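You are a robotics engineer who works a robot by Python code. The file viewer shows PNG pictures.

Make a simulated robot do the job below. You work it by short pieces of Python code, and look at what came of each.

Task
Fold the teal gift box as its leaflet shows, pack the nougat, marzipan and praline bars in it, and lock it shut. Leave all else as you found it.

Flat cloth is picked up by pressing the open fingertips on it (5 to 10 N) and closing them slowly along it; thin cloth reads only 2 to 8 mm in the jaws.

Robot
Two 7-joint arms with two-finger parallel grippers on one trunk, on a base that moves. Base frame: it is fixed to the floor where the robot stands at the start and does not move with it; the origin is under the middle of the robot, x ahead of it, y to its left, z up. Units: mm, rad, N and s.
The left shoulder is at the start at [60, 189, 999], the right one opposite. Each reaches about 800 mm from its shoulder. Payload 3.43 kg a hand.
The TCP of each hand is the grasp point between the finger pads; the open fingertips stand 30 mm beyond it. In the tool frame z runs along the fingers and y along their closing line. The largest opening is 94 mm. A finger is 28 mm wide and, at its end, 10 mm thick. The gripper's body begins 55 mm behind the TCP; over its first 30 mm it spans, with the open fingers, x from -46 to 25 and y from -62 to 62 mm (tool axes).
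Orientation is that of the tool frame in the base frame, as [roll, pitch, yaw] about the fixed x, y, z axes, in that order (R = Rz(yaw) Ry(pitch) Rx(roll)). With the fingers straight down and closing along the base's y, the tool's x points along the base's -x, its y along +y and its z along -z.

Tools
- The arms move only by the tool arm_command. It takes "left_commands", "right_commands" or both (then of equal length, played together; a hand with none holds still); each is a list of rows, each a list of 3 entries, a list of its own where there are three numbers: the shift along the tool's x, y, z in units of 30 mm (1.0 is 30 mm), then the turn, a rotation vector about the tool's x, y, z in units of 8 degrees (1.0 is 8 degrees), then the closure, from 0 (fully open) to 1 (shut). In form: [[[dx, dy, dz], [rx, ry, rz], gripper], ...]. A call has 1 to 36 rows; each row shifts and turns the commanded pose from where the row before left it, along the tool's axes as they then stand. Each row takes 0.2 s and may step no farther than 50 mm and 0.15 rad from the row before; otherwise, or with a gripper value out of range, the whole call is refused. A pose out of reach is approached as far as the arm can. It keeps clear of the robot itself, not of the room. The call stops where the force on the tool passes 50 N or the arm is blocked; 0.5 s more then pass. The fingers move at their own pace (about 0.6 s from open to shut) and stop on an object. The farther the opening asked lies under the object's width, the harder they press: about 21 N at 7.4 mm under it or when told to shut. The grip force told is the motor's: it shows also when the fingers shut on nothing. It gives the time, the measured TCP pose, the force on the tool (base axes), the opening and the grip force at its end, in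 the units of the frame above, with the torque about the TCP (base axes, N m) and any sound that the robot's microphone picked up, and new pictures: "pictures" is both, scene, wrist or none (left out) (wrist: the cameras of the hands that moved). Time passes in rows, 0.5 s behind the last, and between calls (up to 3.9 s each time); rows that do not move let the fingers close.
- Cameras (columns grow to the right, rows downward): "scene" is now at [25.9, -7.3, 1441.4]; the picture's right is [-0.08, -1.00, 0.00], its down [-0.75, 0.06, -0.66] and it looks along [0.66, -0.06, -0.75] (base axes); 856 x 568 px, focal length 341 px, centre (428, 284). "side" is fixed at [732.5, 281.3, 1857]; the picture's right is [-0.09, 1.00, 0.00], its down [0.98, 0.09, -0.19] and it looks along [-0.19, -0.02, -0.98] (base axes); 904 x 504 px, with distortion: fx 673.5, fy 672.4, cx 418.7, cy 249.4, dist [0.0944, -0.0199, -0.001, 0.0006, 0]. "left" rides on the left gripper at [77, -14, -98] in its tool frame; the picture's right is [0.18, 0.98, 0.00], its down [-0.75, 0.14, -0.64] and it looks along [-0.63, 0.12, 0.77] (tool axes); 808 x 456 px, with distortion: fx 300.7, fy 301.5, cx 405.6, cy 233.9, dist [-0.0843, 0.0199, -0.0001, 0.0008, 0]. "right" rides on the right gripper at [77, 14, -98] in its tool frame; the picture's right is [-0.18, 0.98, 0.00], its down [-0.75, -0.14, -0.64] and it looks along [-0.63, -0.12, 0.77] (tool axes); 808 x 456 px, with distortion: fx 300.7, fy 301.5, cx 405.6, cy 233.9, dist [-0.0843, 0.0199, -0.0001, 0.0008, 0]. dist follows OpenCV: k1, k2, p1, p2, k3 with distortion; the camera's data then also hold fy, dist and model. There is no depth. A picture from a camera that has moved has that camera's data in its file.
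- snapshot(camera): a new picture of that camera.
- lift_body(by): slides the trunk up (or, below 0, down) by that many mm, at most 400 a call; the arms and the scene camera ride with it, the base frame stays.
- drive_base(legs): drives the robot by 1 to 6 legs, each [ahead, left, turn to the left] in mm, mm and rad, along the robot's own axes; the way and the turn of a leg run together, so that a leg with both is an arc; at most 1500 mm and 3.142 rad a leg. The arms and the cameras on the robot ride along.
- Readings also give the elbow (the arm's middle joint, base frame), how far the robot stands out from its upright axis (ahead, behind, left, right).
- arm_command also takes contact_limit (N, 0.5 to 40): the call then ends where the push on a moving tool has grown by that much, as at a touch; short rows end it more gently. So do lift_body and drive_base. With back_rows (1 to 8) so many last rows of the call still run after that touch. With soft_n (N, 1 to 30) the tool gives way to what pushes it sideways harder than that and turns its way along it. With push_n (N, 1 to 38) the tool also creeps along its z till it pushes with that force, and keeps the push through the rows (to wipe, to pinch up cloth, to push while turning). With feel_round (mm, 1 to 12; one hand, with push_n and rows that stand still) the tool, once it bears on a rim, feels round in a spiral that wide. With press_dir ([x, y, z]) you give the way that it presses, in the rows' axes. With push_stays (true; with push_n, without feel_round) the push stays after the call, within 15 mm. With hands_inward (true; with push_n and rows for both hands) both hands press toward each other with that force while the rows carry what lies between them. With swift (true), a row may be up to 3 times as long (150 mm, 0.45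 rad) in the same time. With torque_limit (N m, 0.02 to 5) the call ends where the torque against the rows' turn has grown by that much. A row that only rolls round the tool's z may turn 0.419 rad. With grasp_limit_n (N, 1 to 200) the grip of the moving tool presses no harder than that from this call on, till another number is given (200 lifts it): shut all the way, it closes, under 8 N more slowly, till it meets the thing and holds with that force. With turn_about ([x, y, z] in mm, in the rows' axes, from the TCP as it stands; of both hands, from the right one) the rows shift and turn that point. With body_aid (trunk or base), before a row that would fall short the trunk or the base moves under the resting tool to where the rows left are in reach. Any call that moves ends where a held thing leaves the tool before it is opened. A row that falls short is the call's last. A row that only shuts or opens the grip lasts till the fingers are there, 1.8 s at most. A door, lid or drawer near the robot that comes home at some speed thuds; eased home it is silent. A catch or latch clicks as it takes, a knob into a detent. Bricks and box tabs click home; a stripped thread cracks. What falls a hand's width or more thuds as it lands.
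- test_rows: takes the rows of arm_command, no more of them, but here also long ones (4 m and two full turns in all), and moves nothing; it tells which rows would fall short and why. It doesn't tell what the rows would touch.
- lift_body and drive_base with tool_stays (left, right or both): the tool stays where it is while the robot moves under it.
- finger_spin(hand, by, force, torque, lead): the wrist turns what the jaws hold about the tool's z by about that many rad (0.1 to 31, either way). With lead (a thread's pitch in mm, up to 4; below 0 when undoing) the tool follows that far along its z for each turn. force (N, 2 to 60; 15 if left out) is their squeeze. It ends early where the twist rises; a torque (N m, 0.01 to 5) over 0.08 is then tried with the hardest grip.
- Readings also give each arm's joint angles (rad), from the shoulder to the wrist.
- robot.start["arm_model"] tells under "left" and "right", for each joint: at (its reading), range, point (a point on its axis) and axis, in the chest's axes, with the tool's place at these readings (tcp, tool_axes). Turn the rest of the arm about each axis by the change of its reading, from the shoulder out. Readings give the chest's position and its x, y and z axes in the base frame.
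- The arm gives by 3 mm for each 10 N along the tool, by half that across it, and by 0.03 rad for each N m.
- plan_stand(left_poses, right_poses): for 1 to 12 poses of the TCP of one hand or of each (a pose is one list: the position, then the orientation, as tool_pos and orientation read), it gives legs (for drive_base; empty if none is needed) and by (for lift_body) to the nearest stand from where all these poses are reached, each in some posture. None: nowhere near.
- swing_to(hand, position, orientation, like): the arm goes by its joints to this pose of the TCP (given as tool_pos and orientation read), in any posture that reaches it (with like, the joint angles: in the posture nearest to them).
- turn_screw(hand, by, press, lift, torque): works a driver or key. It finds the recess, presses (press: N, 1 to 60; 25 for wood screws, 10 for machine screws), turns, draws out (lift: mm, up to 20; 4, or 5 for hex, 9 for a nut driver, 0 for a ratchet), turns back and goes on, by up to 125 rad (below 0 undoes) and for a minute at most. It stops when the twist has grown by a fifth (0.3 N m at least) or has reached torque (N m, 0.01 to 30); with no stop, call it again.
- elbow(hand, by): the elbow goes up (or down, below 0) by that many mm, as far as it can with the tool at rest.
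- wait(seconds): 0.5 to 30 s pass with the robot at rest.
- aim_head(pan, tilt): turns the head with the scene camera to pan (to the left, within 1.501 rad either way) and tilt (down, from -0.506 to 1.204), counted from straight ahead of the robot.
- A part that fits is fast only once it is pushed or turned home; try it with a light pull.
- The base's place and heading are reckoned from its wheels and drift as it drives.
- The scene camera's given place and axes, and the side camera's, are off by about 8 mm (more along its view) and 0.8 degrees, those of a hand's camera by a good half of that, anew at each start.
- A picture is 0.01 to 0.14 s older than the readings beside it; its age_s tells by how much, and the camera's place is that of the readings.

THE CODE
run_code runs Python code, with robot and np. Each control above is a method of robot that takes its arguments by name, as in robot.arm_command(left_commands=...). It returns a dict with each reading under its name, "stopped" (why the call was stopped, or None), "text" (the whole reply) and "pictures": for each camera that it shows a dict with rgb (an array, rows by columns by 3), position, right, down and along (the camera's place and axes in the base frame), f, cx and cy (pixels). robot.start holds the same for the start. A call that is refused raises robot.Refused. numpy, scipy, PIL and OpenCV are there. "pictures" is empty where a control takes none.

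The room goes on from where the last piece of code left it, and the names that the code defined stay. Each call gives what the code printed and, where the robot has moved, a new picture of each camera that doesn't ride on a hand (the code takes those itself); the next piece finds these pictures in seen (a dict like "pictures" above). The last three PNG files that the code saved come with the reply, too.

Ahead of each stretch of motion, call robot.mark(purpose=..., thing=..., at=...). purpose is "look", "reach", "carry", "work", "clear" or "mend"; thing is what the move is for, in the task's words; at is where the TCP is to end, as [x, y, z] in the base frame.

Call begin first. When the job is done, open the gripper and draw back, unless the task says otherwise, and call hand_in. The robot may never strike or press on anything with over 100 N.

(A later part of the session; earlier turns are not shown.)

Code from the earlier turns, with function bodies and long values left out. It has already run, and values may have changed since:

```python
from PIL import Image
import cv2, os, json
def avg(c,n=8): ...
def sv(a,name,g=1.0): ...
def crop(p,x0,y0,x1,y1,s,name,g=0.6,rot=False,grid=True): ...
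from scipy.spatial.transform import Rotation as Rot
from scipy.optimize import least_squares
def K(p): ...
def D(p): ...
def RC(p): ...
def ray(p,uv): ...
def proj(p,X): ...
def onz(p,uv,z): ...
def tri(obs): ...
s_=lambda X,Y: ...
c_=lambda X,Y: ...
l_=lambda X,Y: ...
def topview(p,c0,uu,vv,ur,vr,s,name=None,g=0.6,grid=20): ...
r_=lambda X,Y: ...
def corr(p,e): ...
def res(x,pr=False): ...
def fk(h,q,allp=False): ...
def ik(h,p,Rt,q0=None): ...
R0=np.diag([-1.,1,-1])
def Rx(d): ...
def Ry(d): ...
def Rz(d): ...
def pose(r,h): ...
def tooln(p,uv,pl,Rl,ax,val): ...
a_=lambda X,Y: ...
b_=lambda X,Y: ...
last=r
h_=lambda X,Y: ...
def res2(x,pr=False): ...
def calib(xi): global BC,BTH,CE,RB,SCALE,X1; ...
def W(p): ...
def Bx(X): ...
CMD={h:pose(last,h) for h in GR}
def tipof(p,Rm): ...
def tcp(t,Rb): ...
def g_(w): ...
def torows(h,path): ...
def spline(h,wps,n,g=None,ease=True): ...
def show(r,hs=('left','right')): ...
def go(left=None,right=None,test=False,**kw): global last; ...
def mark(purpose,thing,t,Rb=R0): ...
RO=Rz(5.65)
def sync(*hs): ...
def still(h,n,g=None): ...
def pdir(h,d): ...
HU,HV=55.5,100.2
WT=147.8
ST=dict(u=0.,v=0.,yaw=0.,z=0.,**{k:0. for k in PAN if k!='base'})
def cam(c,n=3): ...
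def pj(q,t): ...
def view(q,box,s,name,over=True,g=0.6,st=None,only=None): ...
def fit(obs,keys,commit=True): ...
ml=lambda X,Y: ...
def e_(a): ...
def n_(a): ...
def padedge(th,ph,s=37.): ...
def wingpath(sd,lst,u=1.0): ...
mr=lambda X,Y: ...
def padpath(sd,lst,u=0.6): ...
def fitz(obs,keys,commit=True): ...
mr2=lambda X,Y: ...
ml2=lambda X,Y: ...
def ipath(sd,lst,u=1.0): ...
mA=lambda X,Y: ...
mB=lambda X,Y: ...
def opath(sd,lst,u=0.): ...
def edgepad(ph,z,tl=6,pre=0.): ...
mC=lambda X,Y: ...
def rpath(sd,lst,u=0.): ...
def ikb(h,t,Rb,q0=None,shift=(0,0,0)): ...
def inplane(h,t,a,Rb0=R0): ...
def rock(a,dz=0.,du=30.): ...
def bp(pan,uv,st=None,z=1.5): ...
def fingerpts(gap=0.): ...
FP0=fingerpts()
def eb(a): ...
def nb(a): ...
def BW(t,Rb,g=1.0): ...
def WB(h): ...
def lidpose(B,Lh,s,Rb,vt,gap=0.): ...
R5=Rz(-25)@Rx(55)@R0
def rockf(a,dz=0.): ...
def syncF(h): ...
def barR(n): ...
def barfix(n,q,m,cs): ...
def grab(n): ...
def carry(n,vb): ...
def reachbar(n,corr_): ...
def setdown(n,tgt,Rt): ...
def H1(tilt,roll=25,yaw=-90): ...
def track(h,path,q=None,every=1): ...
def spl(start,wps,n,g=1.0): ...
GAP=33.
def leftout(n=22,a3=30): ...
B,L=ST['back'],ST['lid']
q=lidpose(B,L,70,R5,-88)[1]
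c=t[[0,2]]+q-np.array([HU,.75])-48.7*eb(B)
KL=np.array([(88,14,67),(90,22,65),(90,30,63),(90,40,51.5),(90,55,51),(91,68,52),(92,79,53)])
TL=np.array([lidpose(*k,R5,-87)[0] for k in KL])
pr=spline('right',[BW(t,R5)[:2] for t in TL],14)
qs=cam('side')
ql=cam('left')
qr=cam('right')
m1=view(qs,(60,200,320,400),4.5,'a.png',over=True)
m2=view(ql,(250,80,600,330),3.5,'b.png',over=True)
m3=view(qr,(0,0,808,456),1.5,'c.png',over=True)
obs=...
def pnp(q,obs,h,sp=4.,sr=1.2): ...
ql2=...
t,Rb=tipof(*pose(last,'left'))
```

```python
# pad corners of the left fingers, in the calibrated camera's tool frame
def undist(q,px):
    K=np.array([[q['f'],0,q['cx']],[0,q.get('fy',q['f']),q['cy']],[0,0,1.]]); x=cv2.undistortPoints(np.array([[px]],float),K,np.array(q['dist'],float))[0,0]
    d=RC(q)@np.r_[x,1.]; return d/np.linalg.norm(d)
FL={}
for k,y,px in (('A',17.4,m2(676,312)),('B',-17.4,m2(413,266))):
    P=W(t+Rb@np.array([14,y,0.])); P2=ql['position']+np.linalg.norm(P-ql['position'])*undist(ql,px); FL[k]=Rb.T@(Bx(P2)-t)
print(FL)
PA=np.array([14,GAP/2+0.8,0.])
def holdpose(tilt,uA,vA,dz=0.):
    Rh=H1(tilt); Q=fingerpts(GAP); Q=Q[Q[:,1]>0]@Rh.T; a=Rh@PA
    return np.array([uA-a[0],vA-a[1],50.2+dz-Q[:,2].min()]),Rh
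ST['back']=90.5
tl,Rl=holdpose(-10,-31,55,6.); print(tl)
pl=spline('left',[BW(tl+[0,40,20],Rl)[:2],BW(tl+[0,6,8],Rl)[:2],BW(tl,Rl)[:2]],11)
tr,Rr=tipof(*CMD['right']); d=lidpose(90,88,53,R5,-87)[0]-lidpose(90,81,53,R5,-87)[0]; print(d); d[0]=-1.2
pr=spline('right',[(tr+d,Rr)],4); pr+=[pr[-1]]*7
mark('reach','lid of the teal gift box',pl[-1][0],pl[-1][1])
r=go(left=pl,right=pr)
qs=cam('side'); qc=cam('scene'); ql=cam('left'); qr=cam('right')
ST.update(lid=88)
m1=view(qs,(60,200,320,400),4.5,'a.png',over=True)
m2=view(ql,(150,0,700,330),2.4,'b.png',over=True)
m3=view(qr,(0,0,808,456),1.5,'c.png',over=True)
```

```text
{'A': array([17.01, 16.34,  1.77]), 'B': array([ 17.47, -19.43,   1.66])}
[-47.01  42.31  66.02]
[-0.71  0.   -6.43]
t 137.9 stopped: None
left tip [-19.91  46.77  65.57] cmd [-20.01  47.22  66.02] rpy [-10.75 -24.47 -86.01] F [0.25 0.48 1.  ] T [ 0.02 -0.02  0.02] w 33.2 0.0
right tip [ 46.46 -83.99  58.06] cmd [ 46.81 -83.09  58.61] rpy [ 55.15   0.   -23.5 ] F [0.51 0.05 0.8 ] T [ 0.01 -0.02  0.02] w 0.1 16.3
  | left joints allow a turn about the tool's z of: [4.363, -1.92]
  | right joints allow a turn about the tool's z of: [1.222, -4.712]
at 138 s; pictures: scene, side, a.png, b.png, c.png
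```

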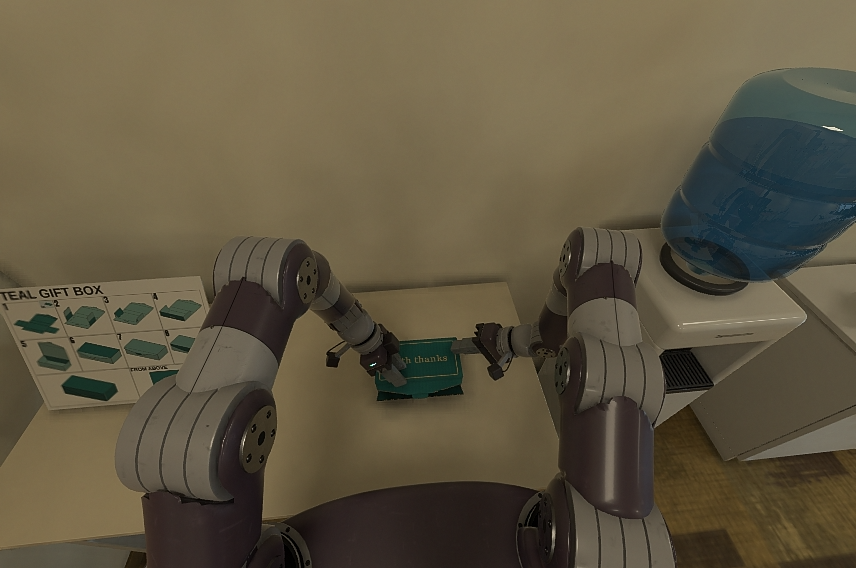

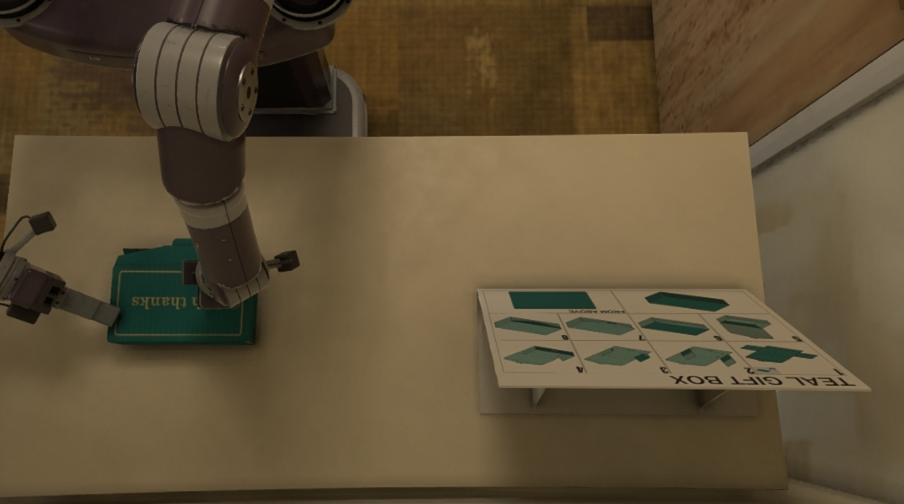

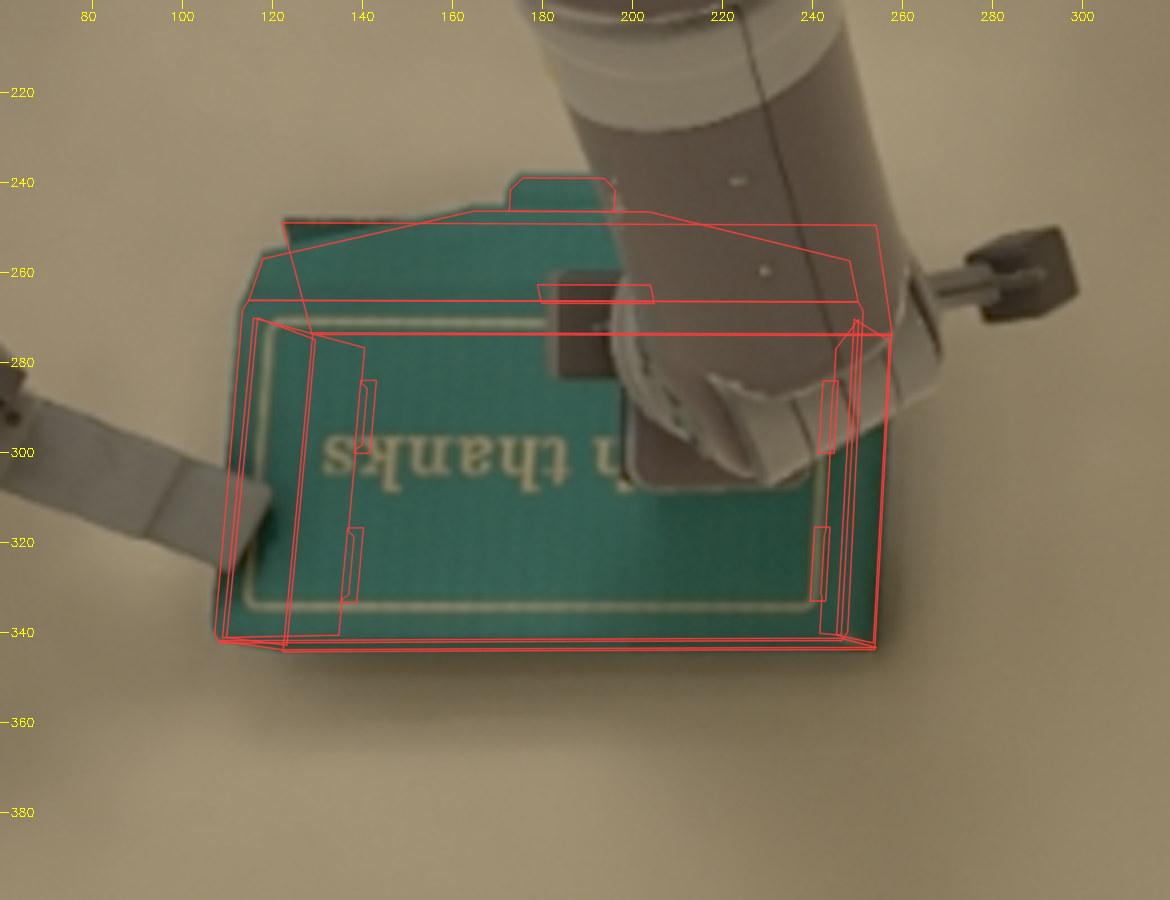

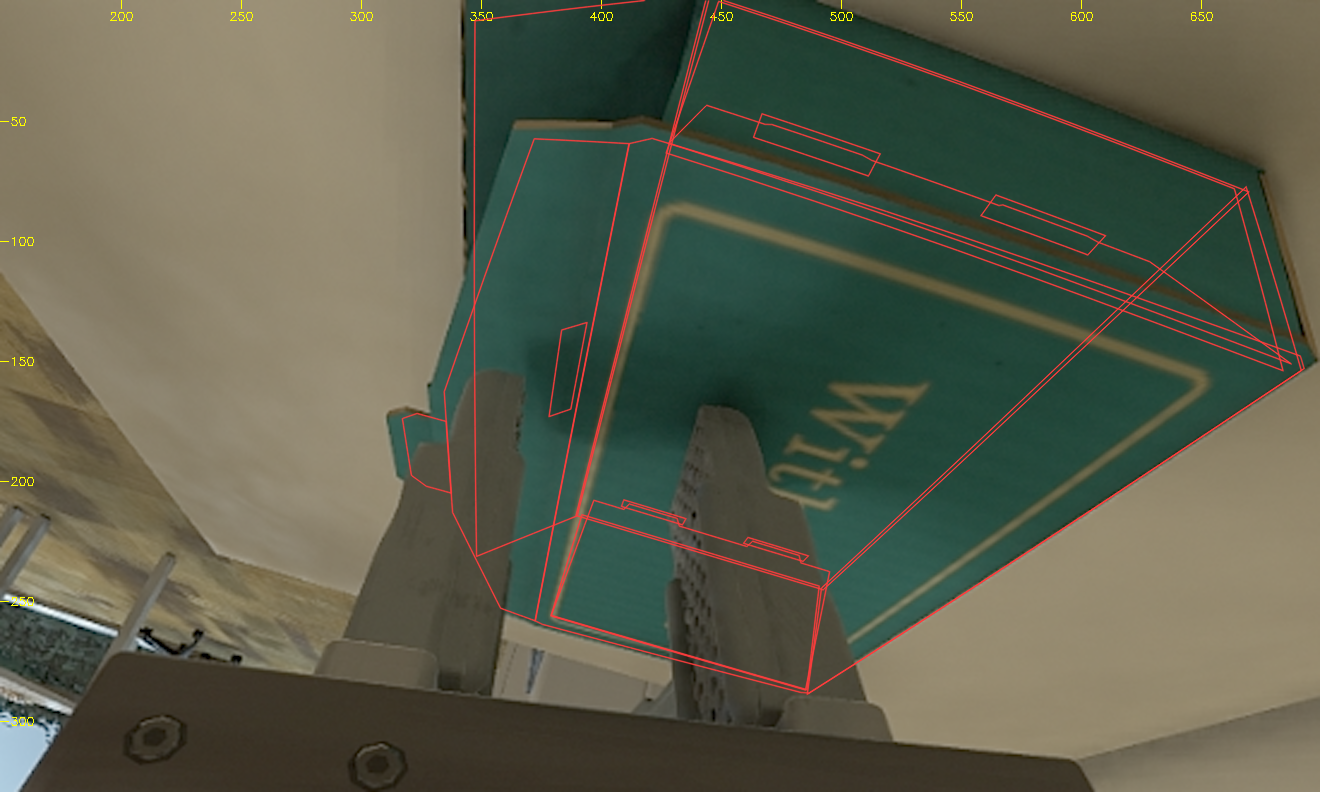

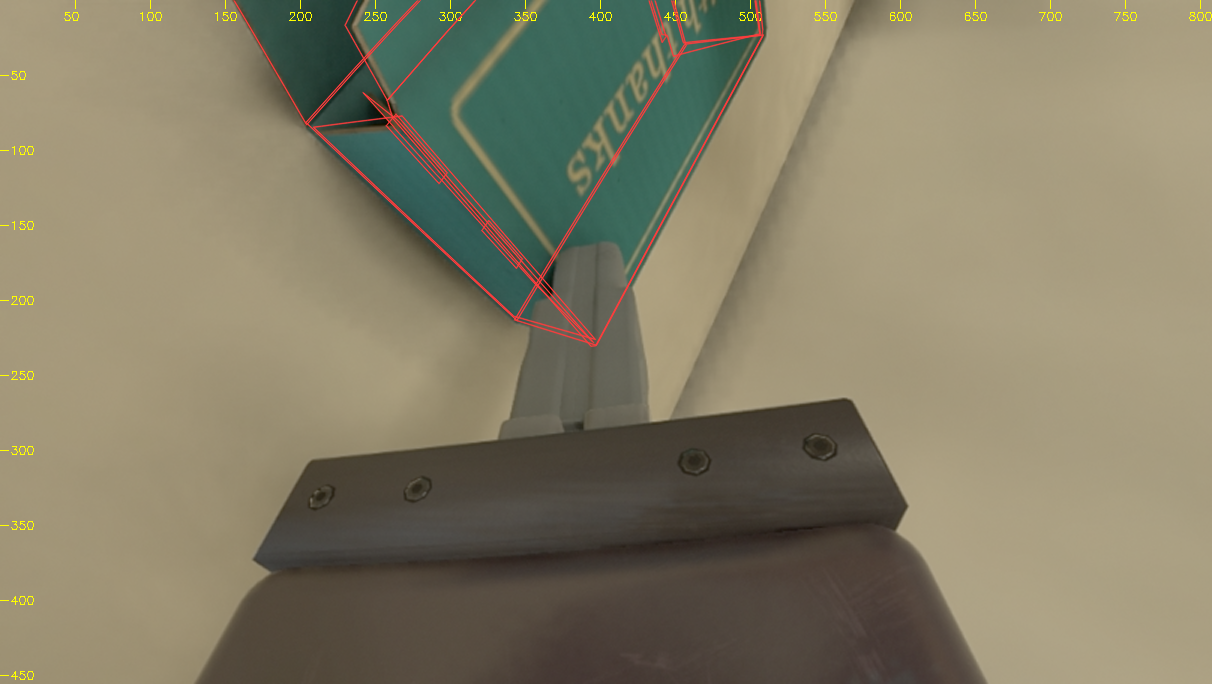

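```python
obs=[(qs,'front',(-101.5,-100.5),0.75,m1(282,219)),
(qs,'tongue',(260.1,-13.5),0,m1(519,173)),(qs,'flap',(232,-97),0,m1(262,252)),
(qs,'lid',(104.2,-100.5),0,m1(215,640)),(qs,'base',(56.2,100.5),0,m1(875,650)),(qs,'base',(56.2,-100.5),0,m1(285,652))]
fitz(obs,['u','v','yaw','back'])
ST['lid']=178.7-ST['back']
ol=[('base',(56.2,101),0.75,m2(1266,170)),('back',(104.2,100.5),0,m2(1317,359)),('lid',(214.8,102.3),0,m2(641,124)),('flap',(232,97),0,m2(512,128)),('flap',(248.6,29),0,m2(427,388)),('tongue',(260.1,13.5),0,m2(386,417)),('tongue',(260.1,-13.5),0,m2(397,477)),('flap',(217.9,100.5),0,m2(610,129))]
ql2,xl=pnp(ql,ol,'left')
def fing(x):
    t,Rb=tipof(*pose(last,'left')); Rd=Rot.from_rotvec(np.radians(x[3:])).as_matrix()
    return {k:(Rz(-ST['yaw'])@(t+x[:3]+Rd@Rb@v-[ST['u'],ST['v'],0])).round(1) for k,v in FL.items()}
print(fing(xl)); print('flap hinge',Rz(-ST['yaw'])@(bp('lid',(217.9,55),ST,0.75)-[ST['u'],ST['v'],0]))
view(ql2,(150,0,700,330),2.4,'b.png',over=True)
```

```text
{'u': 25.77, 'v': 4.27, 'yaw': -0.48, 'back': 90.68} res [-0.  -0.1  0.5  0.2 -0.3  0.6  0.3 -0.2  0.1 -0.2 -0.5 -0.2]
tip err [ 1.1 -3.8 -2. ] rot [-0.45 -0.64  0.09] res [-1.5 -0.4  1.3  0.7 -1.9  0.2  0.5 -0.9  0.4  0.6  0.1  0.   0.1 -1.   1.1  0.5]
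{'A': array([-30.1,  52.9,  52.2]), 'B': array([-65.5,  53.4,  57.8])}
flap hinge [-58.75  55.    52.03]
at 138 s; pictures: b.png
```

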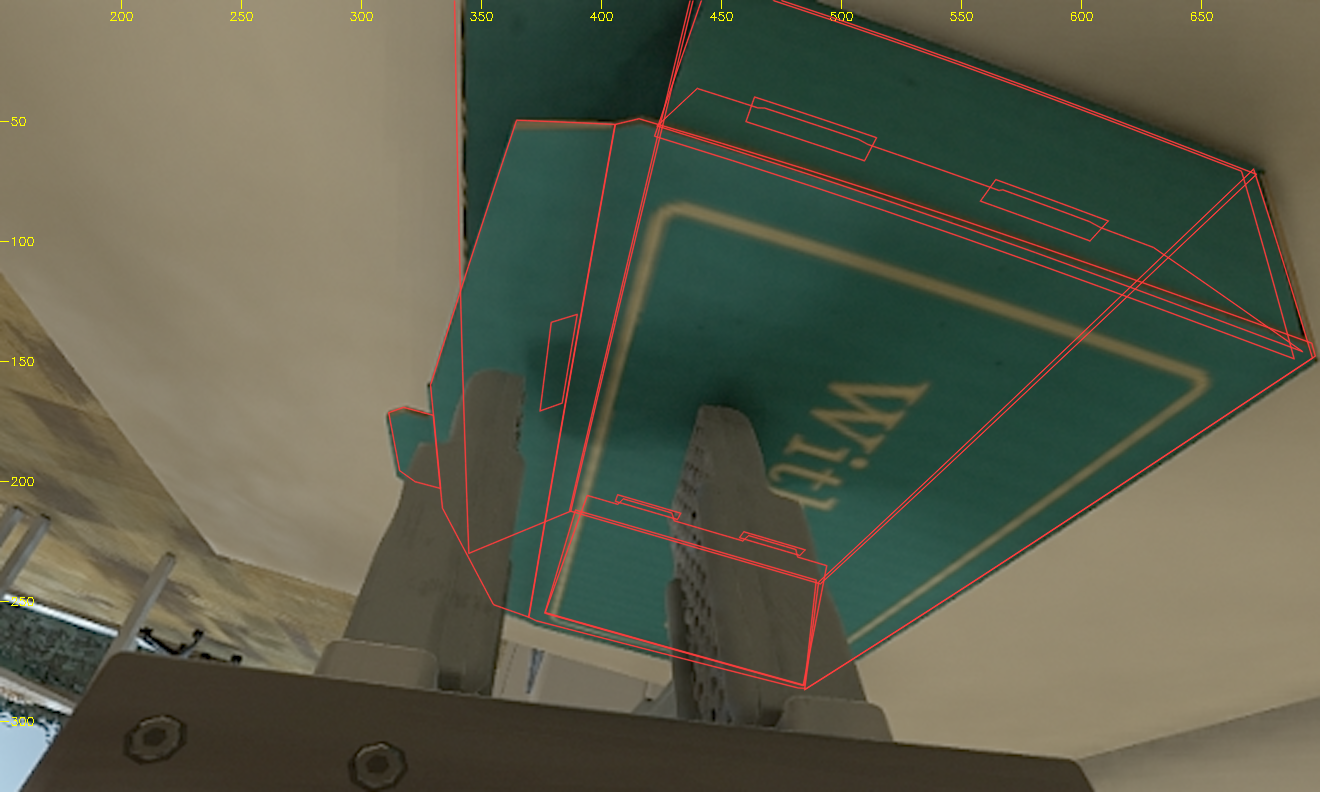

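```python
t,Rb=tipof(*CMD['left'])
pl=spline('left',[(t+[-0.8,0,-6],Rb)],3); pl+=[pl[-1]]*3
mark('work','lid of the teal gift box',pl[-1][0],pl[-1][1])
r=go(left=pl,push_n=12,press_dir=pdir('left',[0,0,-1]),push_stays=True)
qs=cam('side'); ql=cam('left'); qr=cam('right')
ST['lid']=180-ST['back']
m1=view(qs,(60,200,320,400),4.5,'a.png',over=True)
m2=view(ql,(150,0,750,330),2.2,'b.png',over=False)
m3=view(qr,(0,0,808,456),1.5,'c.png',over=True)
print(WB('left')[0])
```

```text
t 139.2 stopped: None
left tip [-19.77  46.82  58.07] cmd [-19.77  46.82  58.07] rpy [-10.46 -24.58 -86.13] F [-0.94  0.7  12.9 ] T [-0.01 -0.12  0.01] w 32.1 0.0
right tip [ 46.2  -84.22  57.81] cmd [ 46.81 -83.09  58.61] rpy [ 55.04  -0.17 -23.56] F [-0.51 -0.05 -0.3 ] T [ 0.01 -0.   -0.04] w 0.1 16.9
  | left_mean force: [-1.95, 0.56, 14.82]
  | right_mean force: [0.24, -0.08, -0.04]
  | left joints allow a turn about the tool's z of: [4.363, -1.92]
[-45.9   42.17  58.07]
at 139 s; pictures: scene, side, a.png, b.png, c.png
```

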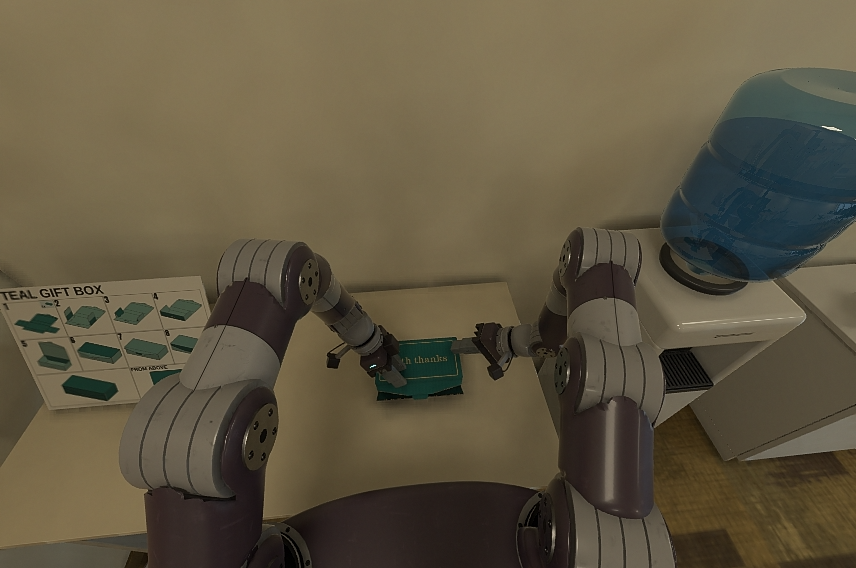

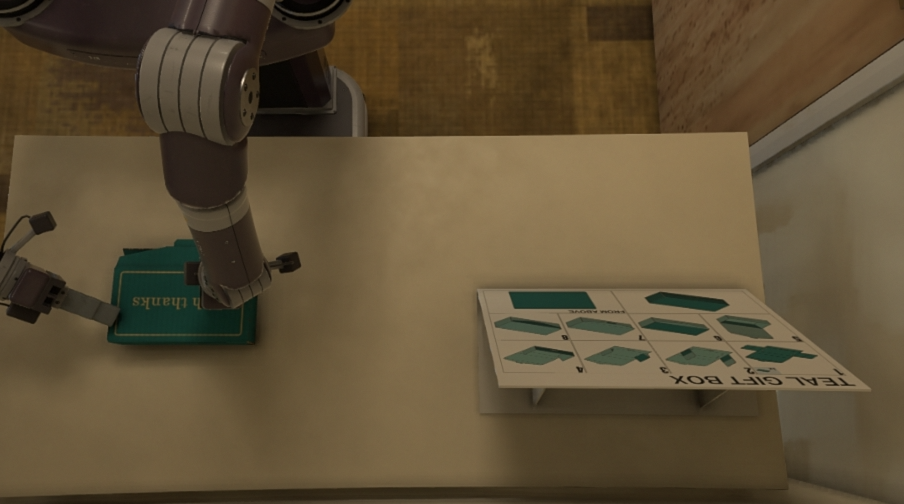

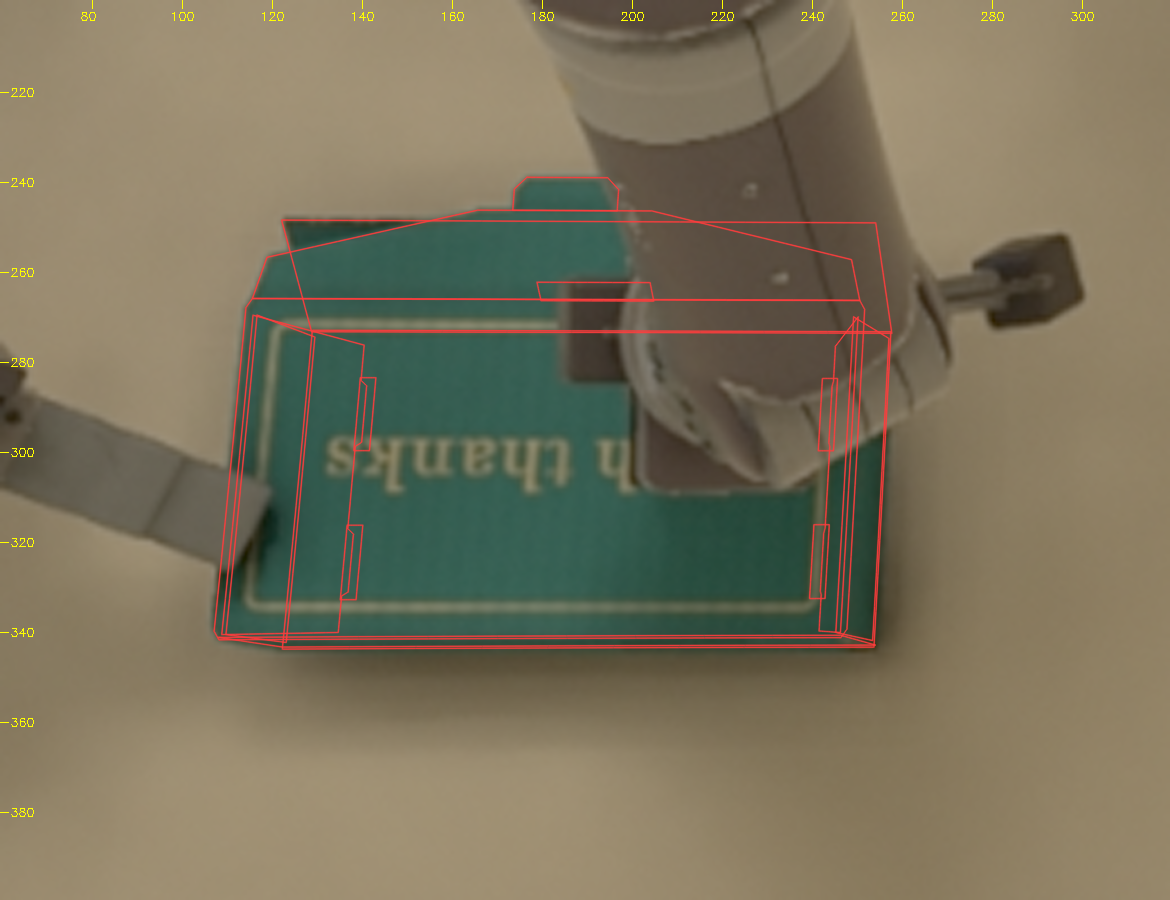

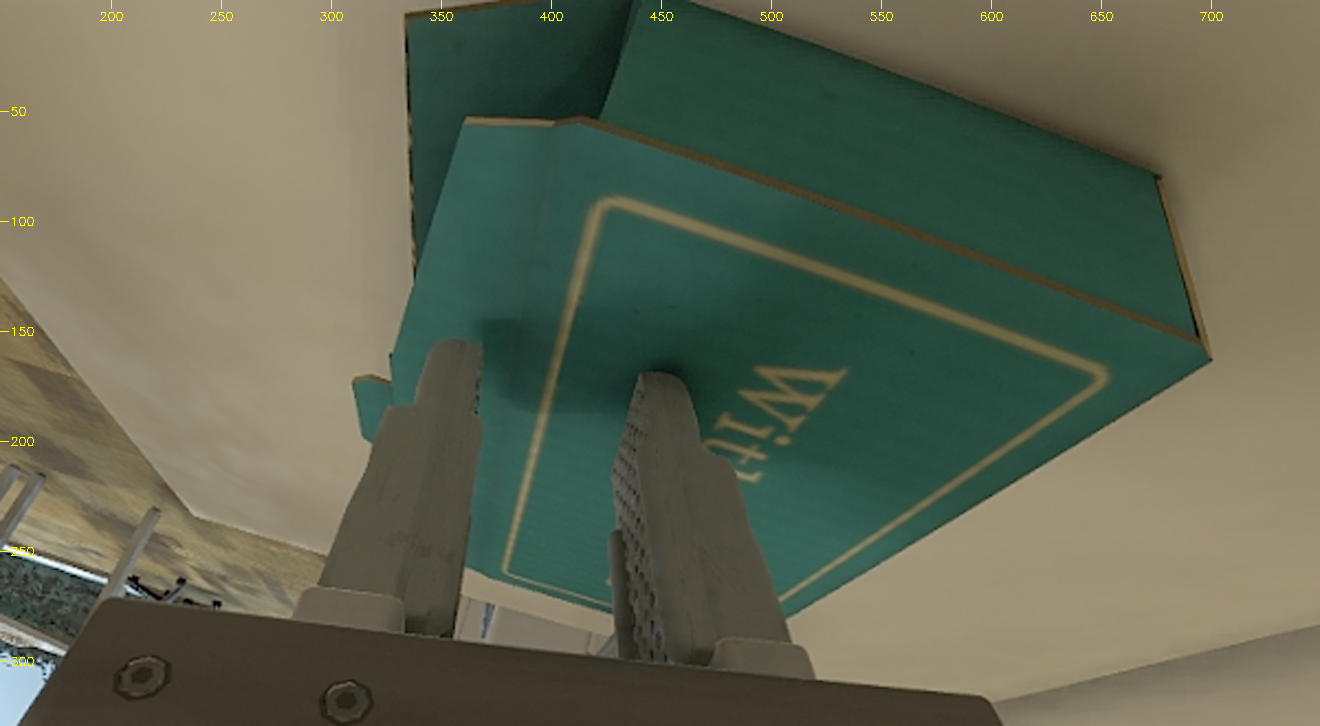

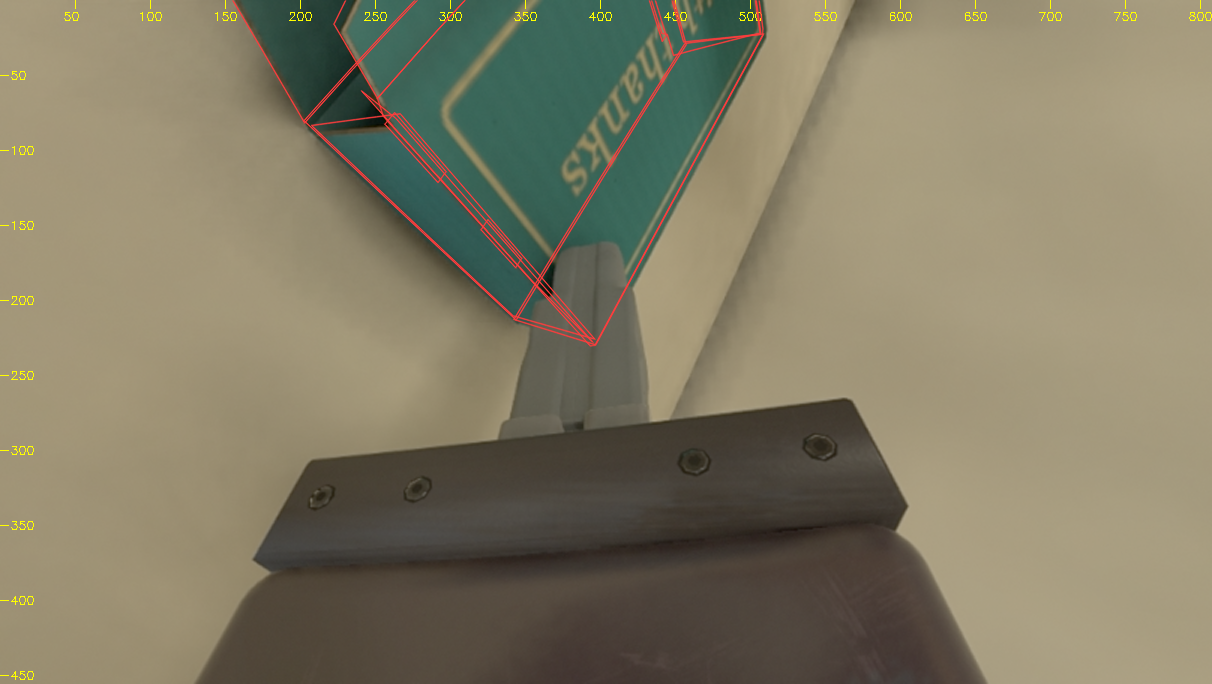

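```python
def H2(p,roll=35,yaw=0): return Rz(yaw)@Ry(-p)@Rx(roll)@R0
PIN=np.array([-14,-2.5,-2.6])
def tpose(u,z,p,v=-3.5,roll=35):
    Rh=H2(p,roll); return np.array([u,v,z])-Rh@PIN,Rh
tA,RA=tpose(-107,56,10)
pr=spline('right',[BW((8,-91,69),H2(0,52,-22))[:2],BW((-70,-72,76),H2(5,42,-10))[:2],BW(tA+[-1,-14,9],H2(9,36,-1))[:2],BW(tA,RA)[:2]],14)
KT=[(-101,49.45,10),(-98,45.7,12),(-94.5,44,16),(-89.5,44,22),(-84.5,46.5,29),(-82,49,35),(-80,51,40)]
p2=pr+[BW(*tpose(*k)) for k in KT]
track('right',p2,every=2); go(right=p2,test=True)
# wall push candidates
def flaplen(v): return np.interp(np.abs(v),[0,29,97,100.5,102.3,102.4],[30.7,30.7,14,0,0,-50])
BODY=np.array([(x,y,z) for x in (-46,25) for y in (-62,62) for z in (-85,-115)]+[(77+a,14+b,-128+c) for a in (-17,17) for b in (-17,17) for c in (-17,17)])
def wallpose(w,Rh,vt,zlow):
    Q=FP0@Rh.T; zt=zlow-Q[:,2].min(); Q=Q+[0,vt,zt]; e=np.array([-np.cos(np.radians(w)),np.sin(np.radians(w))])
    k=(np.abs(Q[:,1])<=100.5)&(Q[:,2]<=0.75+46*e[1]); Qk=Q[k]
    uw=-55.5-0.75/e[1]+(Qk[:,2]-.75)*e[0]/e[1]; i=np.argmin(uw-Qk[:,0]); ut=(uw-Qk[:,0])[i]
    return np.array([ut,vt,zt]),Qk[i]+[ut,0,0],Q+[ut,0,0]
for p_,ro,ya in [(40,35,0),(40,45,0),(30,50,0),(35,55,0),(20,55,0),(25,60,0),(20,55,-15),(10,60,-10),(0,55,-25)]:
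  for vt in (-88,-92):
    Rh=H2(p_,ro,ya); t,c,Q=wallpose(90,Rh,vt,4); k=(Q[:,2]<50.5)&(np.abs(Q[:,1])<102.3)
    cl=(np.hypot(Q[k,0]+58.5,Q[k,2]-49.45)-flaplen(Q[k,1])).min()
    print((p_,ro,ya),vt,'tip',t.round(1),'contact',c.round(1),'c42',wallpose(42,Rh,vt,4)[1].round(1),'flapclear',cl.round(1),'body z',((BODY@Rh.T)[:,2].min()+t[2]).round(),'vmax',Q[:,1].max().round(1))
```

```text
0 [ 40. -85.  65.] [ 17.  63.   2. 111. -85. -53.  94.] 0.0
2 [ 20. -86.  71.] [ 17.  60.   2. 116. -87. -50.  91.] 0.0
4 [-11. -80.  75.] [ 15.  55.   4. 121. -85. -47.  85.] 0.0
6 [-42. -68.  76.] [ 13.  51.   7. 127. -81. -43.  76.] 0.0
8 [-72. -49.  73.] [  8.  48.  10. 131. -72. -42.  66.] 0.0
10 [-92. -22.  66.] [  1.  47.  14. 133. -62. -43.  58.] 0.0
12 [-96.  -2.  58.] [ -5.  47.  15. 132. -56. -43.  55.] 0.0
14 [-89.   5.  46.] [ -7.  49.  15. 129. -54. -43.  54.] 0.0
16 [-82.   5.  39.] [ -7.  50.  19. 128. -46. -48.  44.] 0.0
18 [-71.   5.  39.] [ -8.  51.  25. 127. -34. -63.  27.] 0.0
20 [-65.   5.  41.] [ -9.  54.  31. 125. -29. -77.  16.] 0.0
every row is in reach
(40, 35, 0) -88 tip [-69.7 -88.   16.3] contact [-56.3 -94.8  22. ] c42 [-90.8 -94.7  31.5] flapclear -0.3 body z 24.0 vmax -81.4
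(40, 35, 0) -92 tip [-69.7 -92.   16.3] contact [-56.3 -98.8  22. ] c42 [-90.8 -98.7  31.5] flapclear 0.7 body z 24.0 vmax -85.4
(40, 45, 0) -88 tip [-70.4 -88.   17.1] contact [-56.2 -93.9  22. ] c42 [-90.7 -93.9  31.5] flapclear 0.1 body z 14.0 vmax -82.6
(40, 45, 0) -92 tip [-70.4 -92.   17.1] contact [-56.2 -97.9  22. ] c42 [-90.7 -97.9  31.5] flapclear 1.1 body z 14.0 vmax -86.6
(30, 50, 0) -88 tip [-71.4 -88.   16.2] contact [-56.3 -95.   18. ] c42 [-90.8 -98.2  31.5] flapclear -0.2 body z 10.0 vmax -83.2
(30, 50, 0) -92 tip [-71.4 -92.   16.2] contact [-56.3 -99.   18. ] c42 [-90.5 -88.1  31.2] flapclear 0.9 body z 10.0 vmax -87.2
(35, 55, 0) -88 tip [-71.5 -88.   17.4] contact [-56.2 -94.4  20.1] c42 [-90.8 -99.9  31.5] flapclear 0.3 body z 1.0 vmax -83.7
(35, 55, 0) -92 tip [-71.5 -92.   17.4] contact [-56.2 -98.4  20.1] c42 [-90.2 -87.7  31. ] flapclear 1.3 body z 1.0 vmax -87.7
(20, 55, 0) -88 tip [-71.7 -88.   15. ] contact [-56.2 -94.4  13.6] c42 [-90.4 -88.6  31.2] flapclear 0.2 body z 5.0 vmax -83.7
(20, 55, 0) -92 tip [-71.7 -92.   15. ] contact [-56.2 -98.4  13.6] c42 [-90.4 -92.6  31.2] flapclear 2.3 body z 5.0 vmax -87.7
(25, 60, 0) -88 tip [-72.  -88.   16.4] contact [-56.2 -93.8  15.8] c42 [-90.8 -86.4  31.5] flapclear 0.6 body z -4.0 vmax -84.3
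(25, 60, 0) -92 tip [-72.  -92.   16.4] contact [-56.2 -97.8  15.8] c42 [-90.8 -90.4  31.5] flapclear 2.0 body z -4.0 vmax -88.3
(20, 55, -15) -88 tip [-69.8 -88.   15. ] contact [-56.2 -96.7  13.8] c42 [-90.4 -90.9  31.2] flapclear 1.1 body z 5.0 vmax -79.9
(20, 55, -15) -92 tip [-69.8 -92.   15. ] contact [-56.3 -99.5  14.8] c42 [-90.4 -94.9  31.2] flapclear 3.4 body z 5.0 vmax -83.9
(10, 60, -10) -88 tip [-70.2 -88.   13.5] contact [-56.2 -93.8  10.3] c42 [-90.6 -97.8  31.3] flapclear 4.8 body z -2.0 vmax -81.8
(10, 60, -10) -92 tip [-70.2 -92.   13.5] contact [-56.2 -97.8  10.3] c42 [-89.4 -99.9  30.3] flapclear 7.0 body z -2.0 vmax -85.8
(0, 55, -25) -88 tip [-70.7 -88.   10.6] contact [-56.2 -90.1  17.4] c42 [ -86.2 -100.4   27.3] flapclear 10.1 body z 9.0 vmax -78.2
(0, 55, -25) -92 tip [-70.7 -92.   10.6] contact [-56.2 -94.1  17.4] c42 [ -82.4 -100.1   24. ] flapclear 12.6 body z 9.0 vmax -82.2
at 139 s; pictures: scene, side
```

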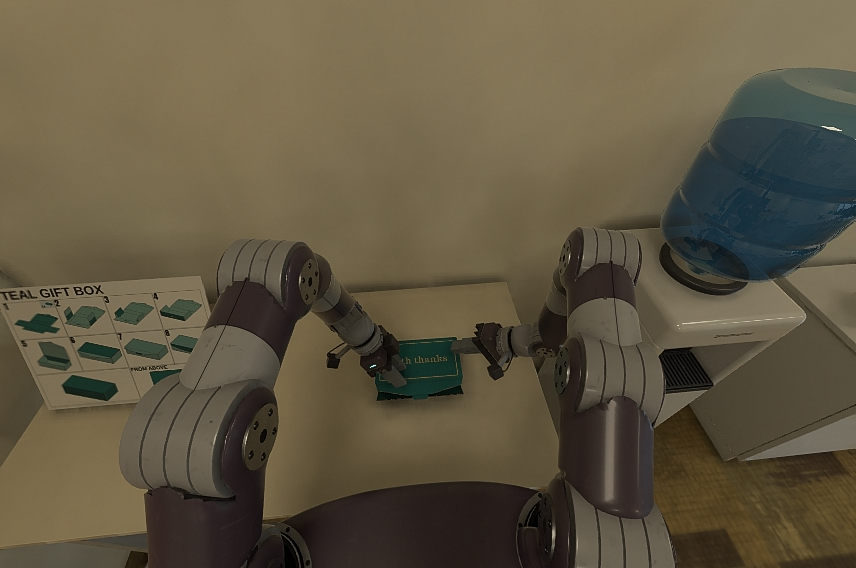

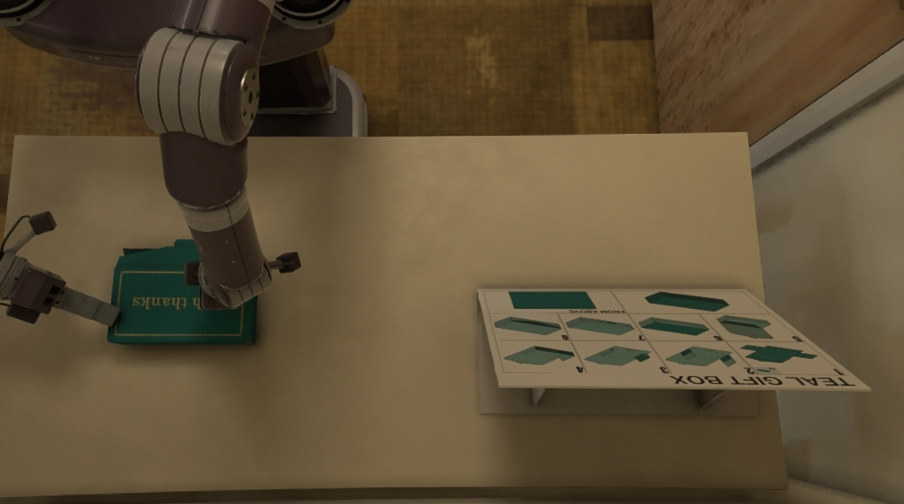

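```python
mark('reach','tongue of the teal gift box',pr[-1][0],pr[-1][1])
r=go(right=pr)
qs=cam('side'); ql=cam('left'); qr=cam('right')
m1=view(qs,(100,170,280,310),6,'a.png',over=True)
m2=view(ql,(200,80,440,260),5,'b.png',over=False)
m3=view(qr,(150,0,700,330),2.4,'c.png',over=True)
print(WB('right')[0],tA)
```

```text
t 142.4 stopped: None
left tip [-19.76  46.92  58.09] cmd [-19.77  46.82  58.07] rpy [-10.63 -24.58 -86.18] F [-1.38  0.24 11.9 ] T [-0.05 -0.16  0.01] w 32.8 0.0
right tip [-94.84   4.81  53.44] cmd [-94.89   5.32  52.88] rpy [35.16 -9.91 -0.29] F [-0.38  0.24 -0.5 ] T [-0.01 -0.03 -0.01] w 0.1 17.0
  | right joints allow a turn about the tool's z of: [2.094, -4.712]
[-120.61   -0.48   53.44] [-120.67    0.04   52.88]
at 142 s; pictures: scene, side, a.png, b.png, c.png
```

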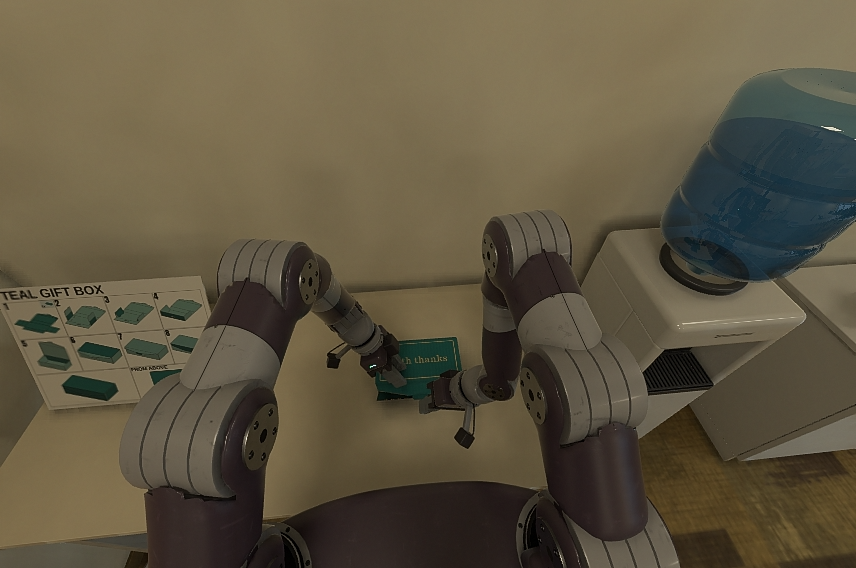

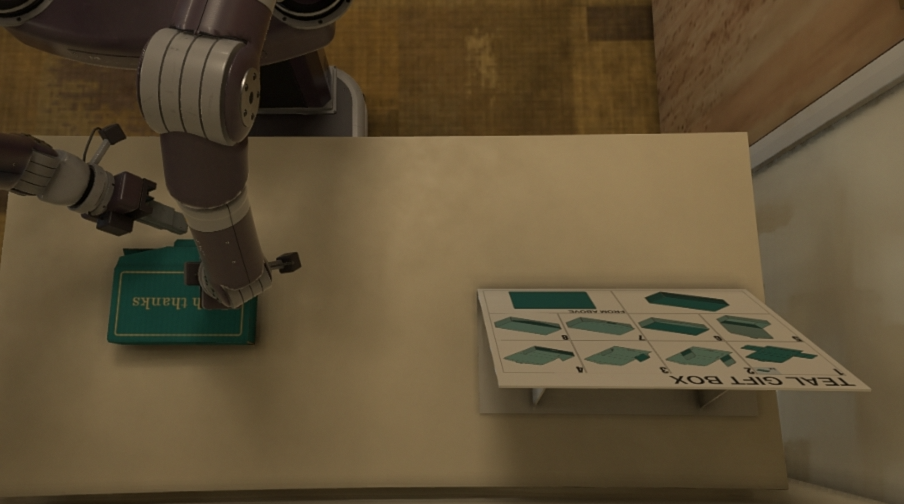

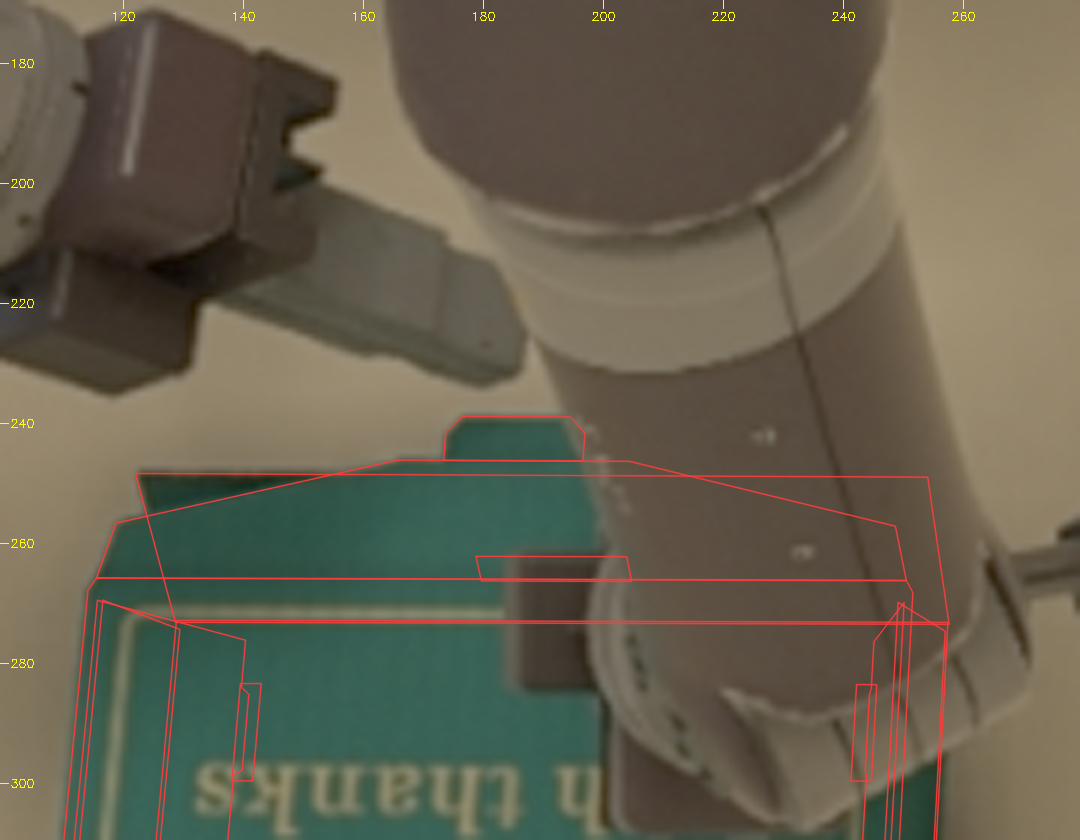

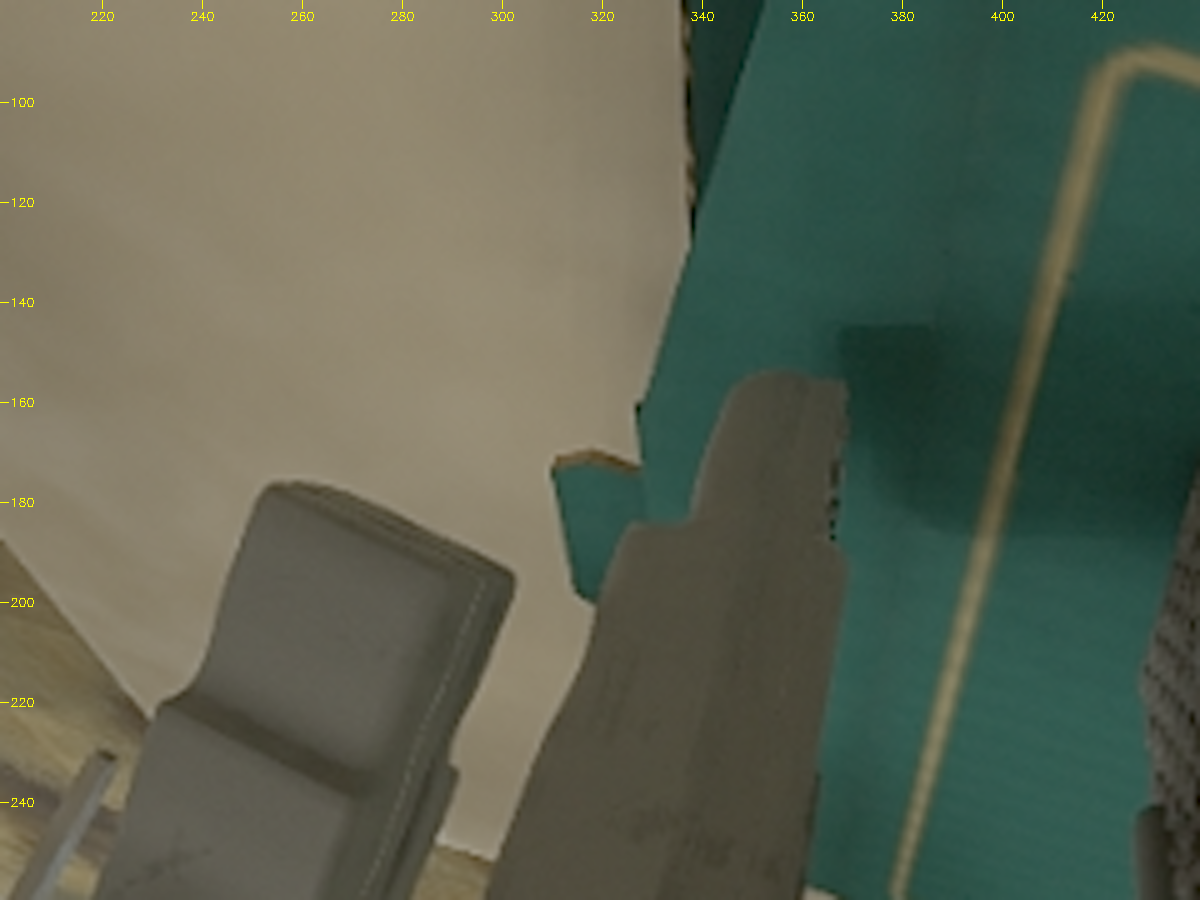

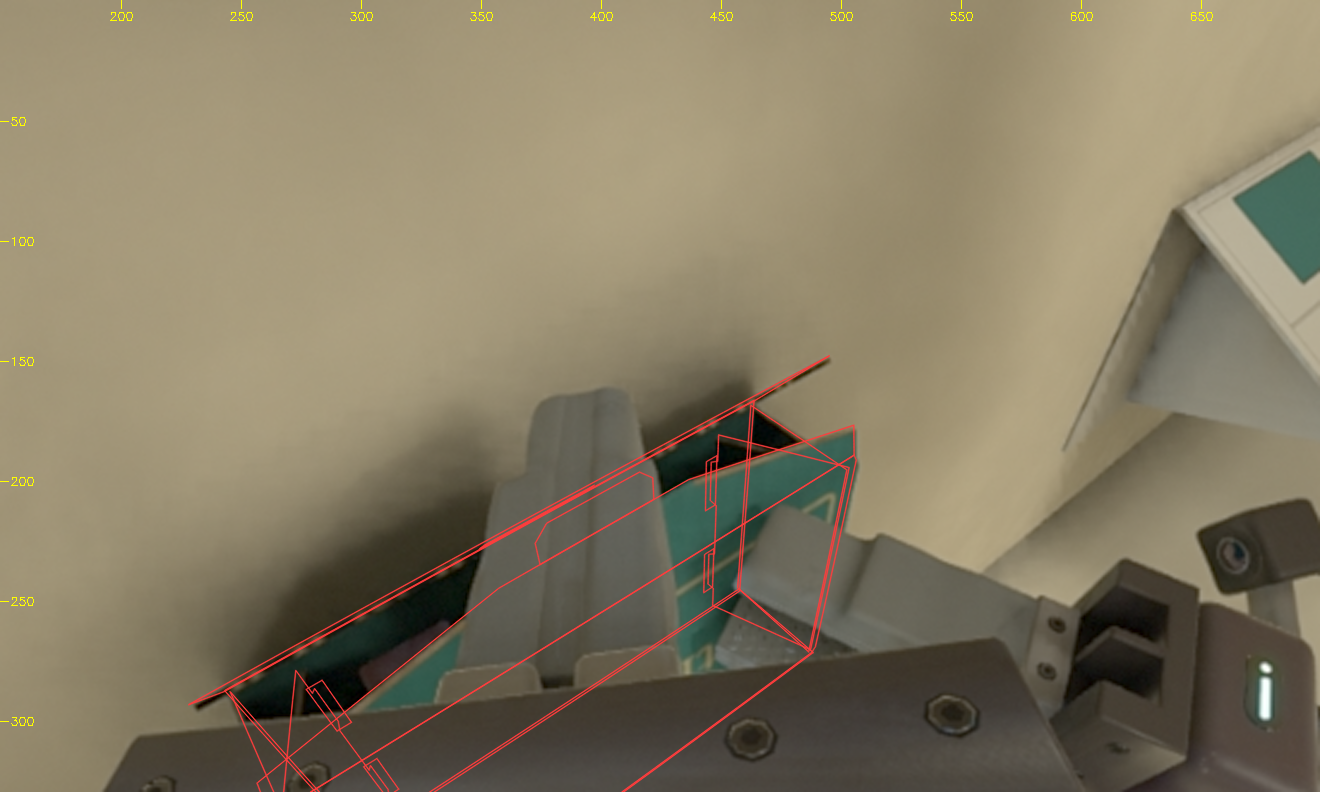

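```python
mm=lambda X,Y:((X+.5)/2.2-.5+150,(Y+.5)/2.2-.5)
OL=[('base',(56.2,101),0.75,mm(1162,175)),('back',(104.2,100.5),0,mm(1212,359)),('lid',(214.8,102.3),0,mm(583,124)),('flap',(232,97),0,mm(464,125)),('flap',(248.6,29),0,mm(389,358)),('tongue',(260.1,13.5),0,m2(552,468)),('tongue',(260.1,-13.5),0,m2(574,594)),('flap',(217.9,100.5),0,mm(555,126)),('front',(-101.5,100.5),0,mm(403,14))]
ql2,xl=pnp(ql,OL,'left'); print(fing(xl))
def fover(q,box,s,name,h='right',off=(0,0,0),gap=0):
    a=np.array(Image.open(name)); t,Rb=tipof(*pose(last,h)); t=t+off
    prof=[(0.8,0),(6.5,0),(8,-.4),(9.1,-1.5),(9.6,-3),(9.6,-28),(14.5,-31),(14.5,-60)]
    for x in (-14,14):
        for sg in (1,-1):
            P=np.array([t+Rb@np.array([x,sg*(y+gap/2),z]) for y,z in prof]); uv=(pj(q,P)-box[:2]+.5)*s-.5
            cv2.polylines(a,[(uv*16).astype(np.int32)],False,(80,160,255) if x<0 else (255,255,80),1,cv2.LINE_AA,4)
    Image.fromarray(a).save(name)
for q,box,s,n in ((qs,np.array((140,190,220,260)),12,'a.png'),(ql2,np.array((220,130,380,260)),7,'b.png'),(qr,np.array((320,130,520,290)),6,'c.png')):
    view(q,tuple(box),s,n,over=True,only=['flap','tongue','front']); fover(q,box,s,n)
```

```text
tip err [ 1.5 -3.5  3.2] rot [-0.36  0.12  0.29] res [-0.3  0.1  0.1 -0.3 -2.2  0.4  0.9 -0.8  0.5  0.9 -0.1  0.9  0.3 -0.5  0.6  1.6  0.5 -1.9]
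{'A': array([-29.7,  53.4,  49.7]), 'B': array([-65. ,  53.9,  55.7])}
at 142 s; pictures: a.png, b.png, c.png
```

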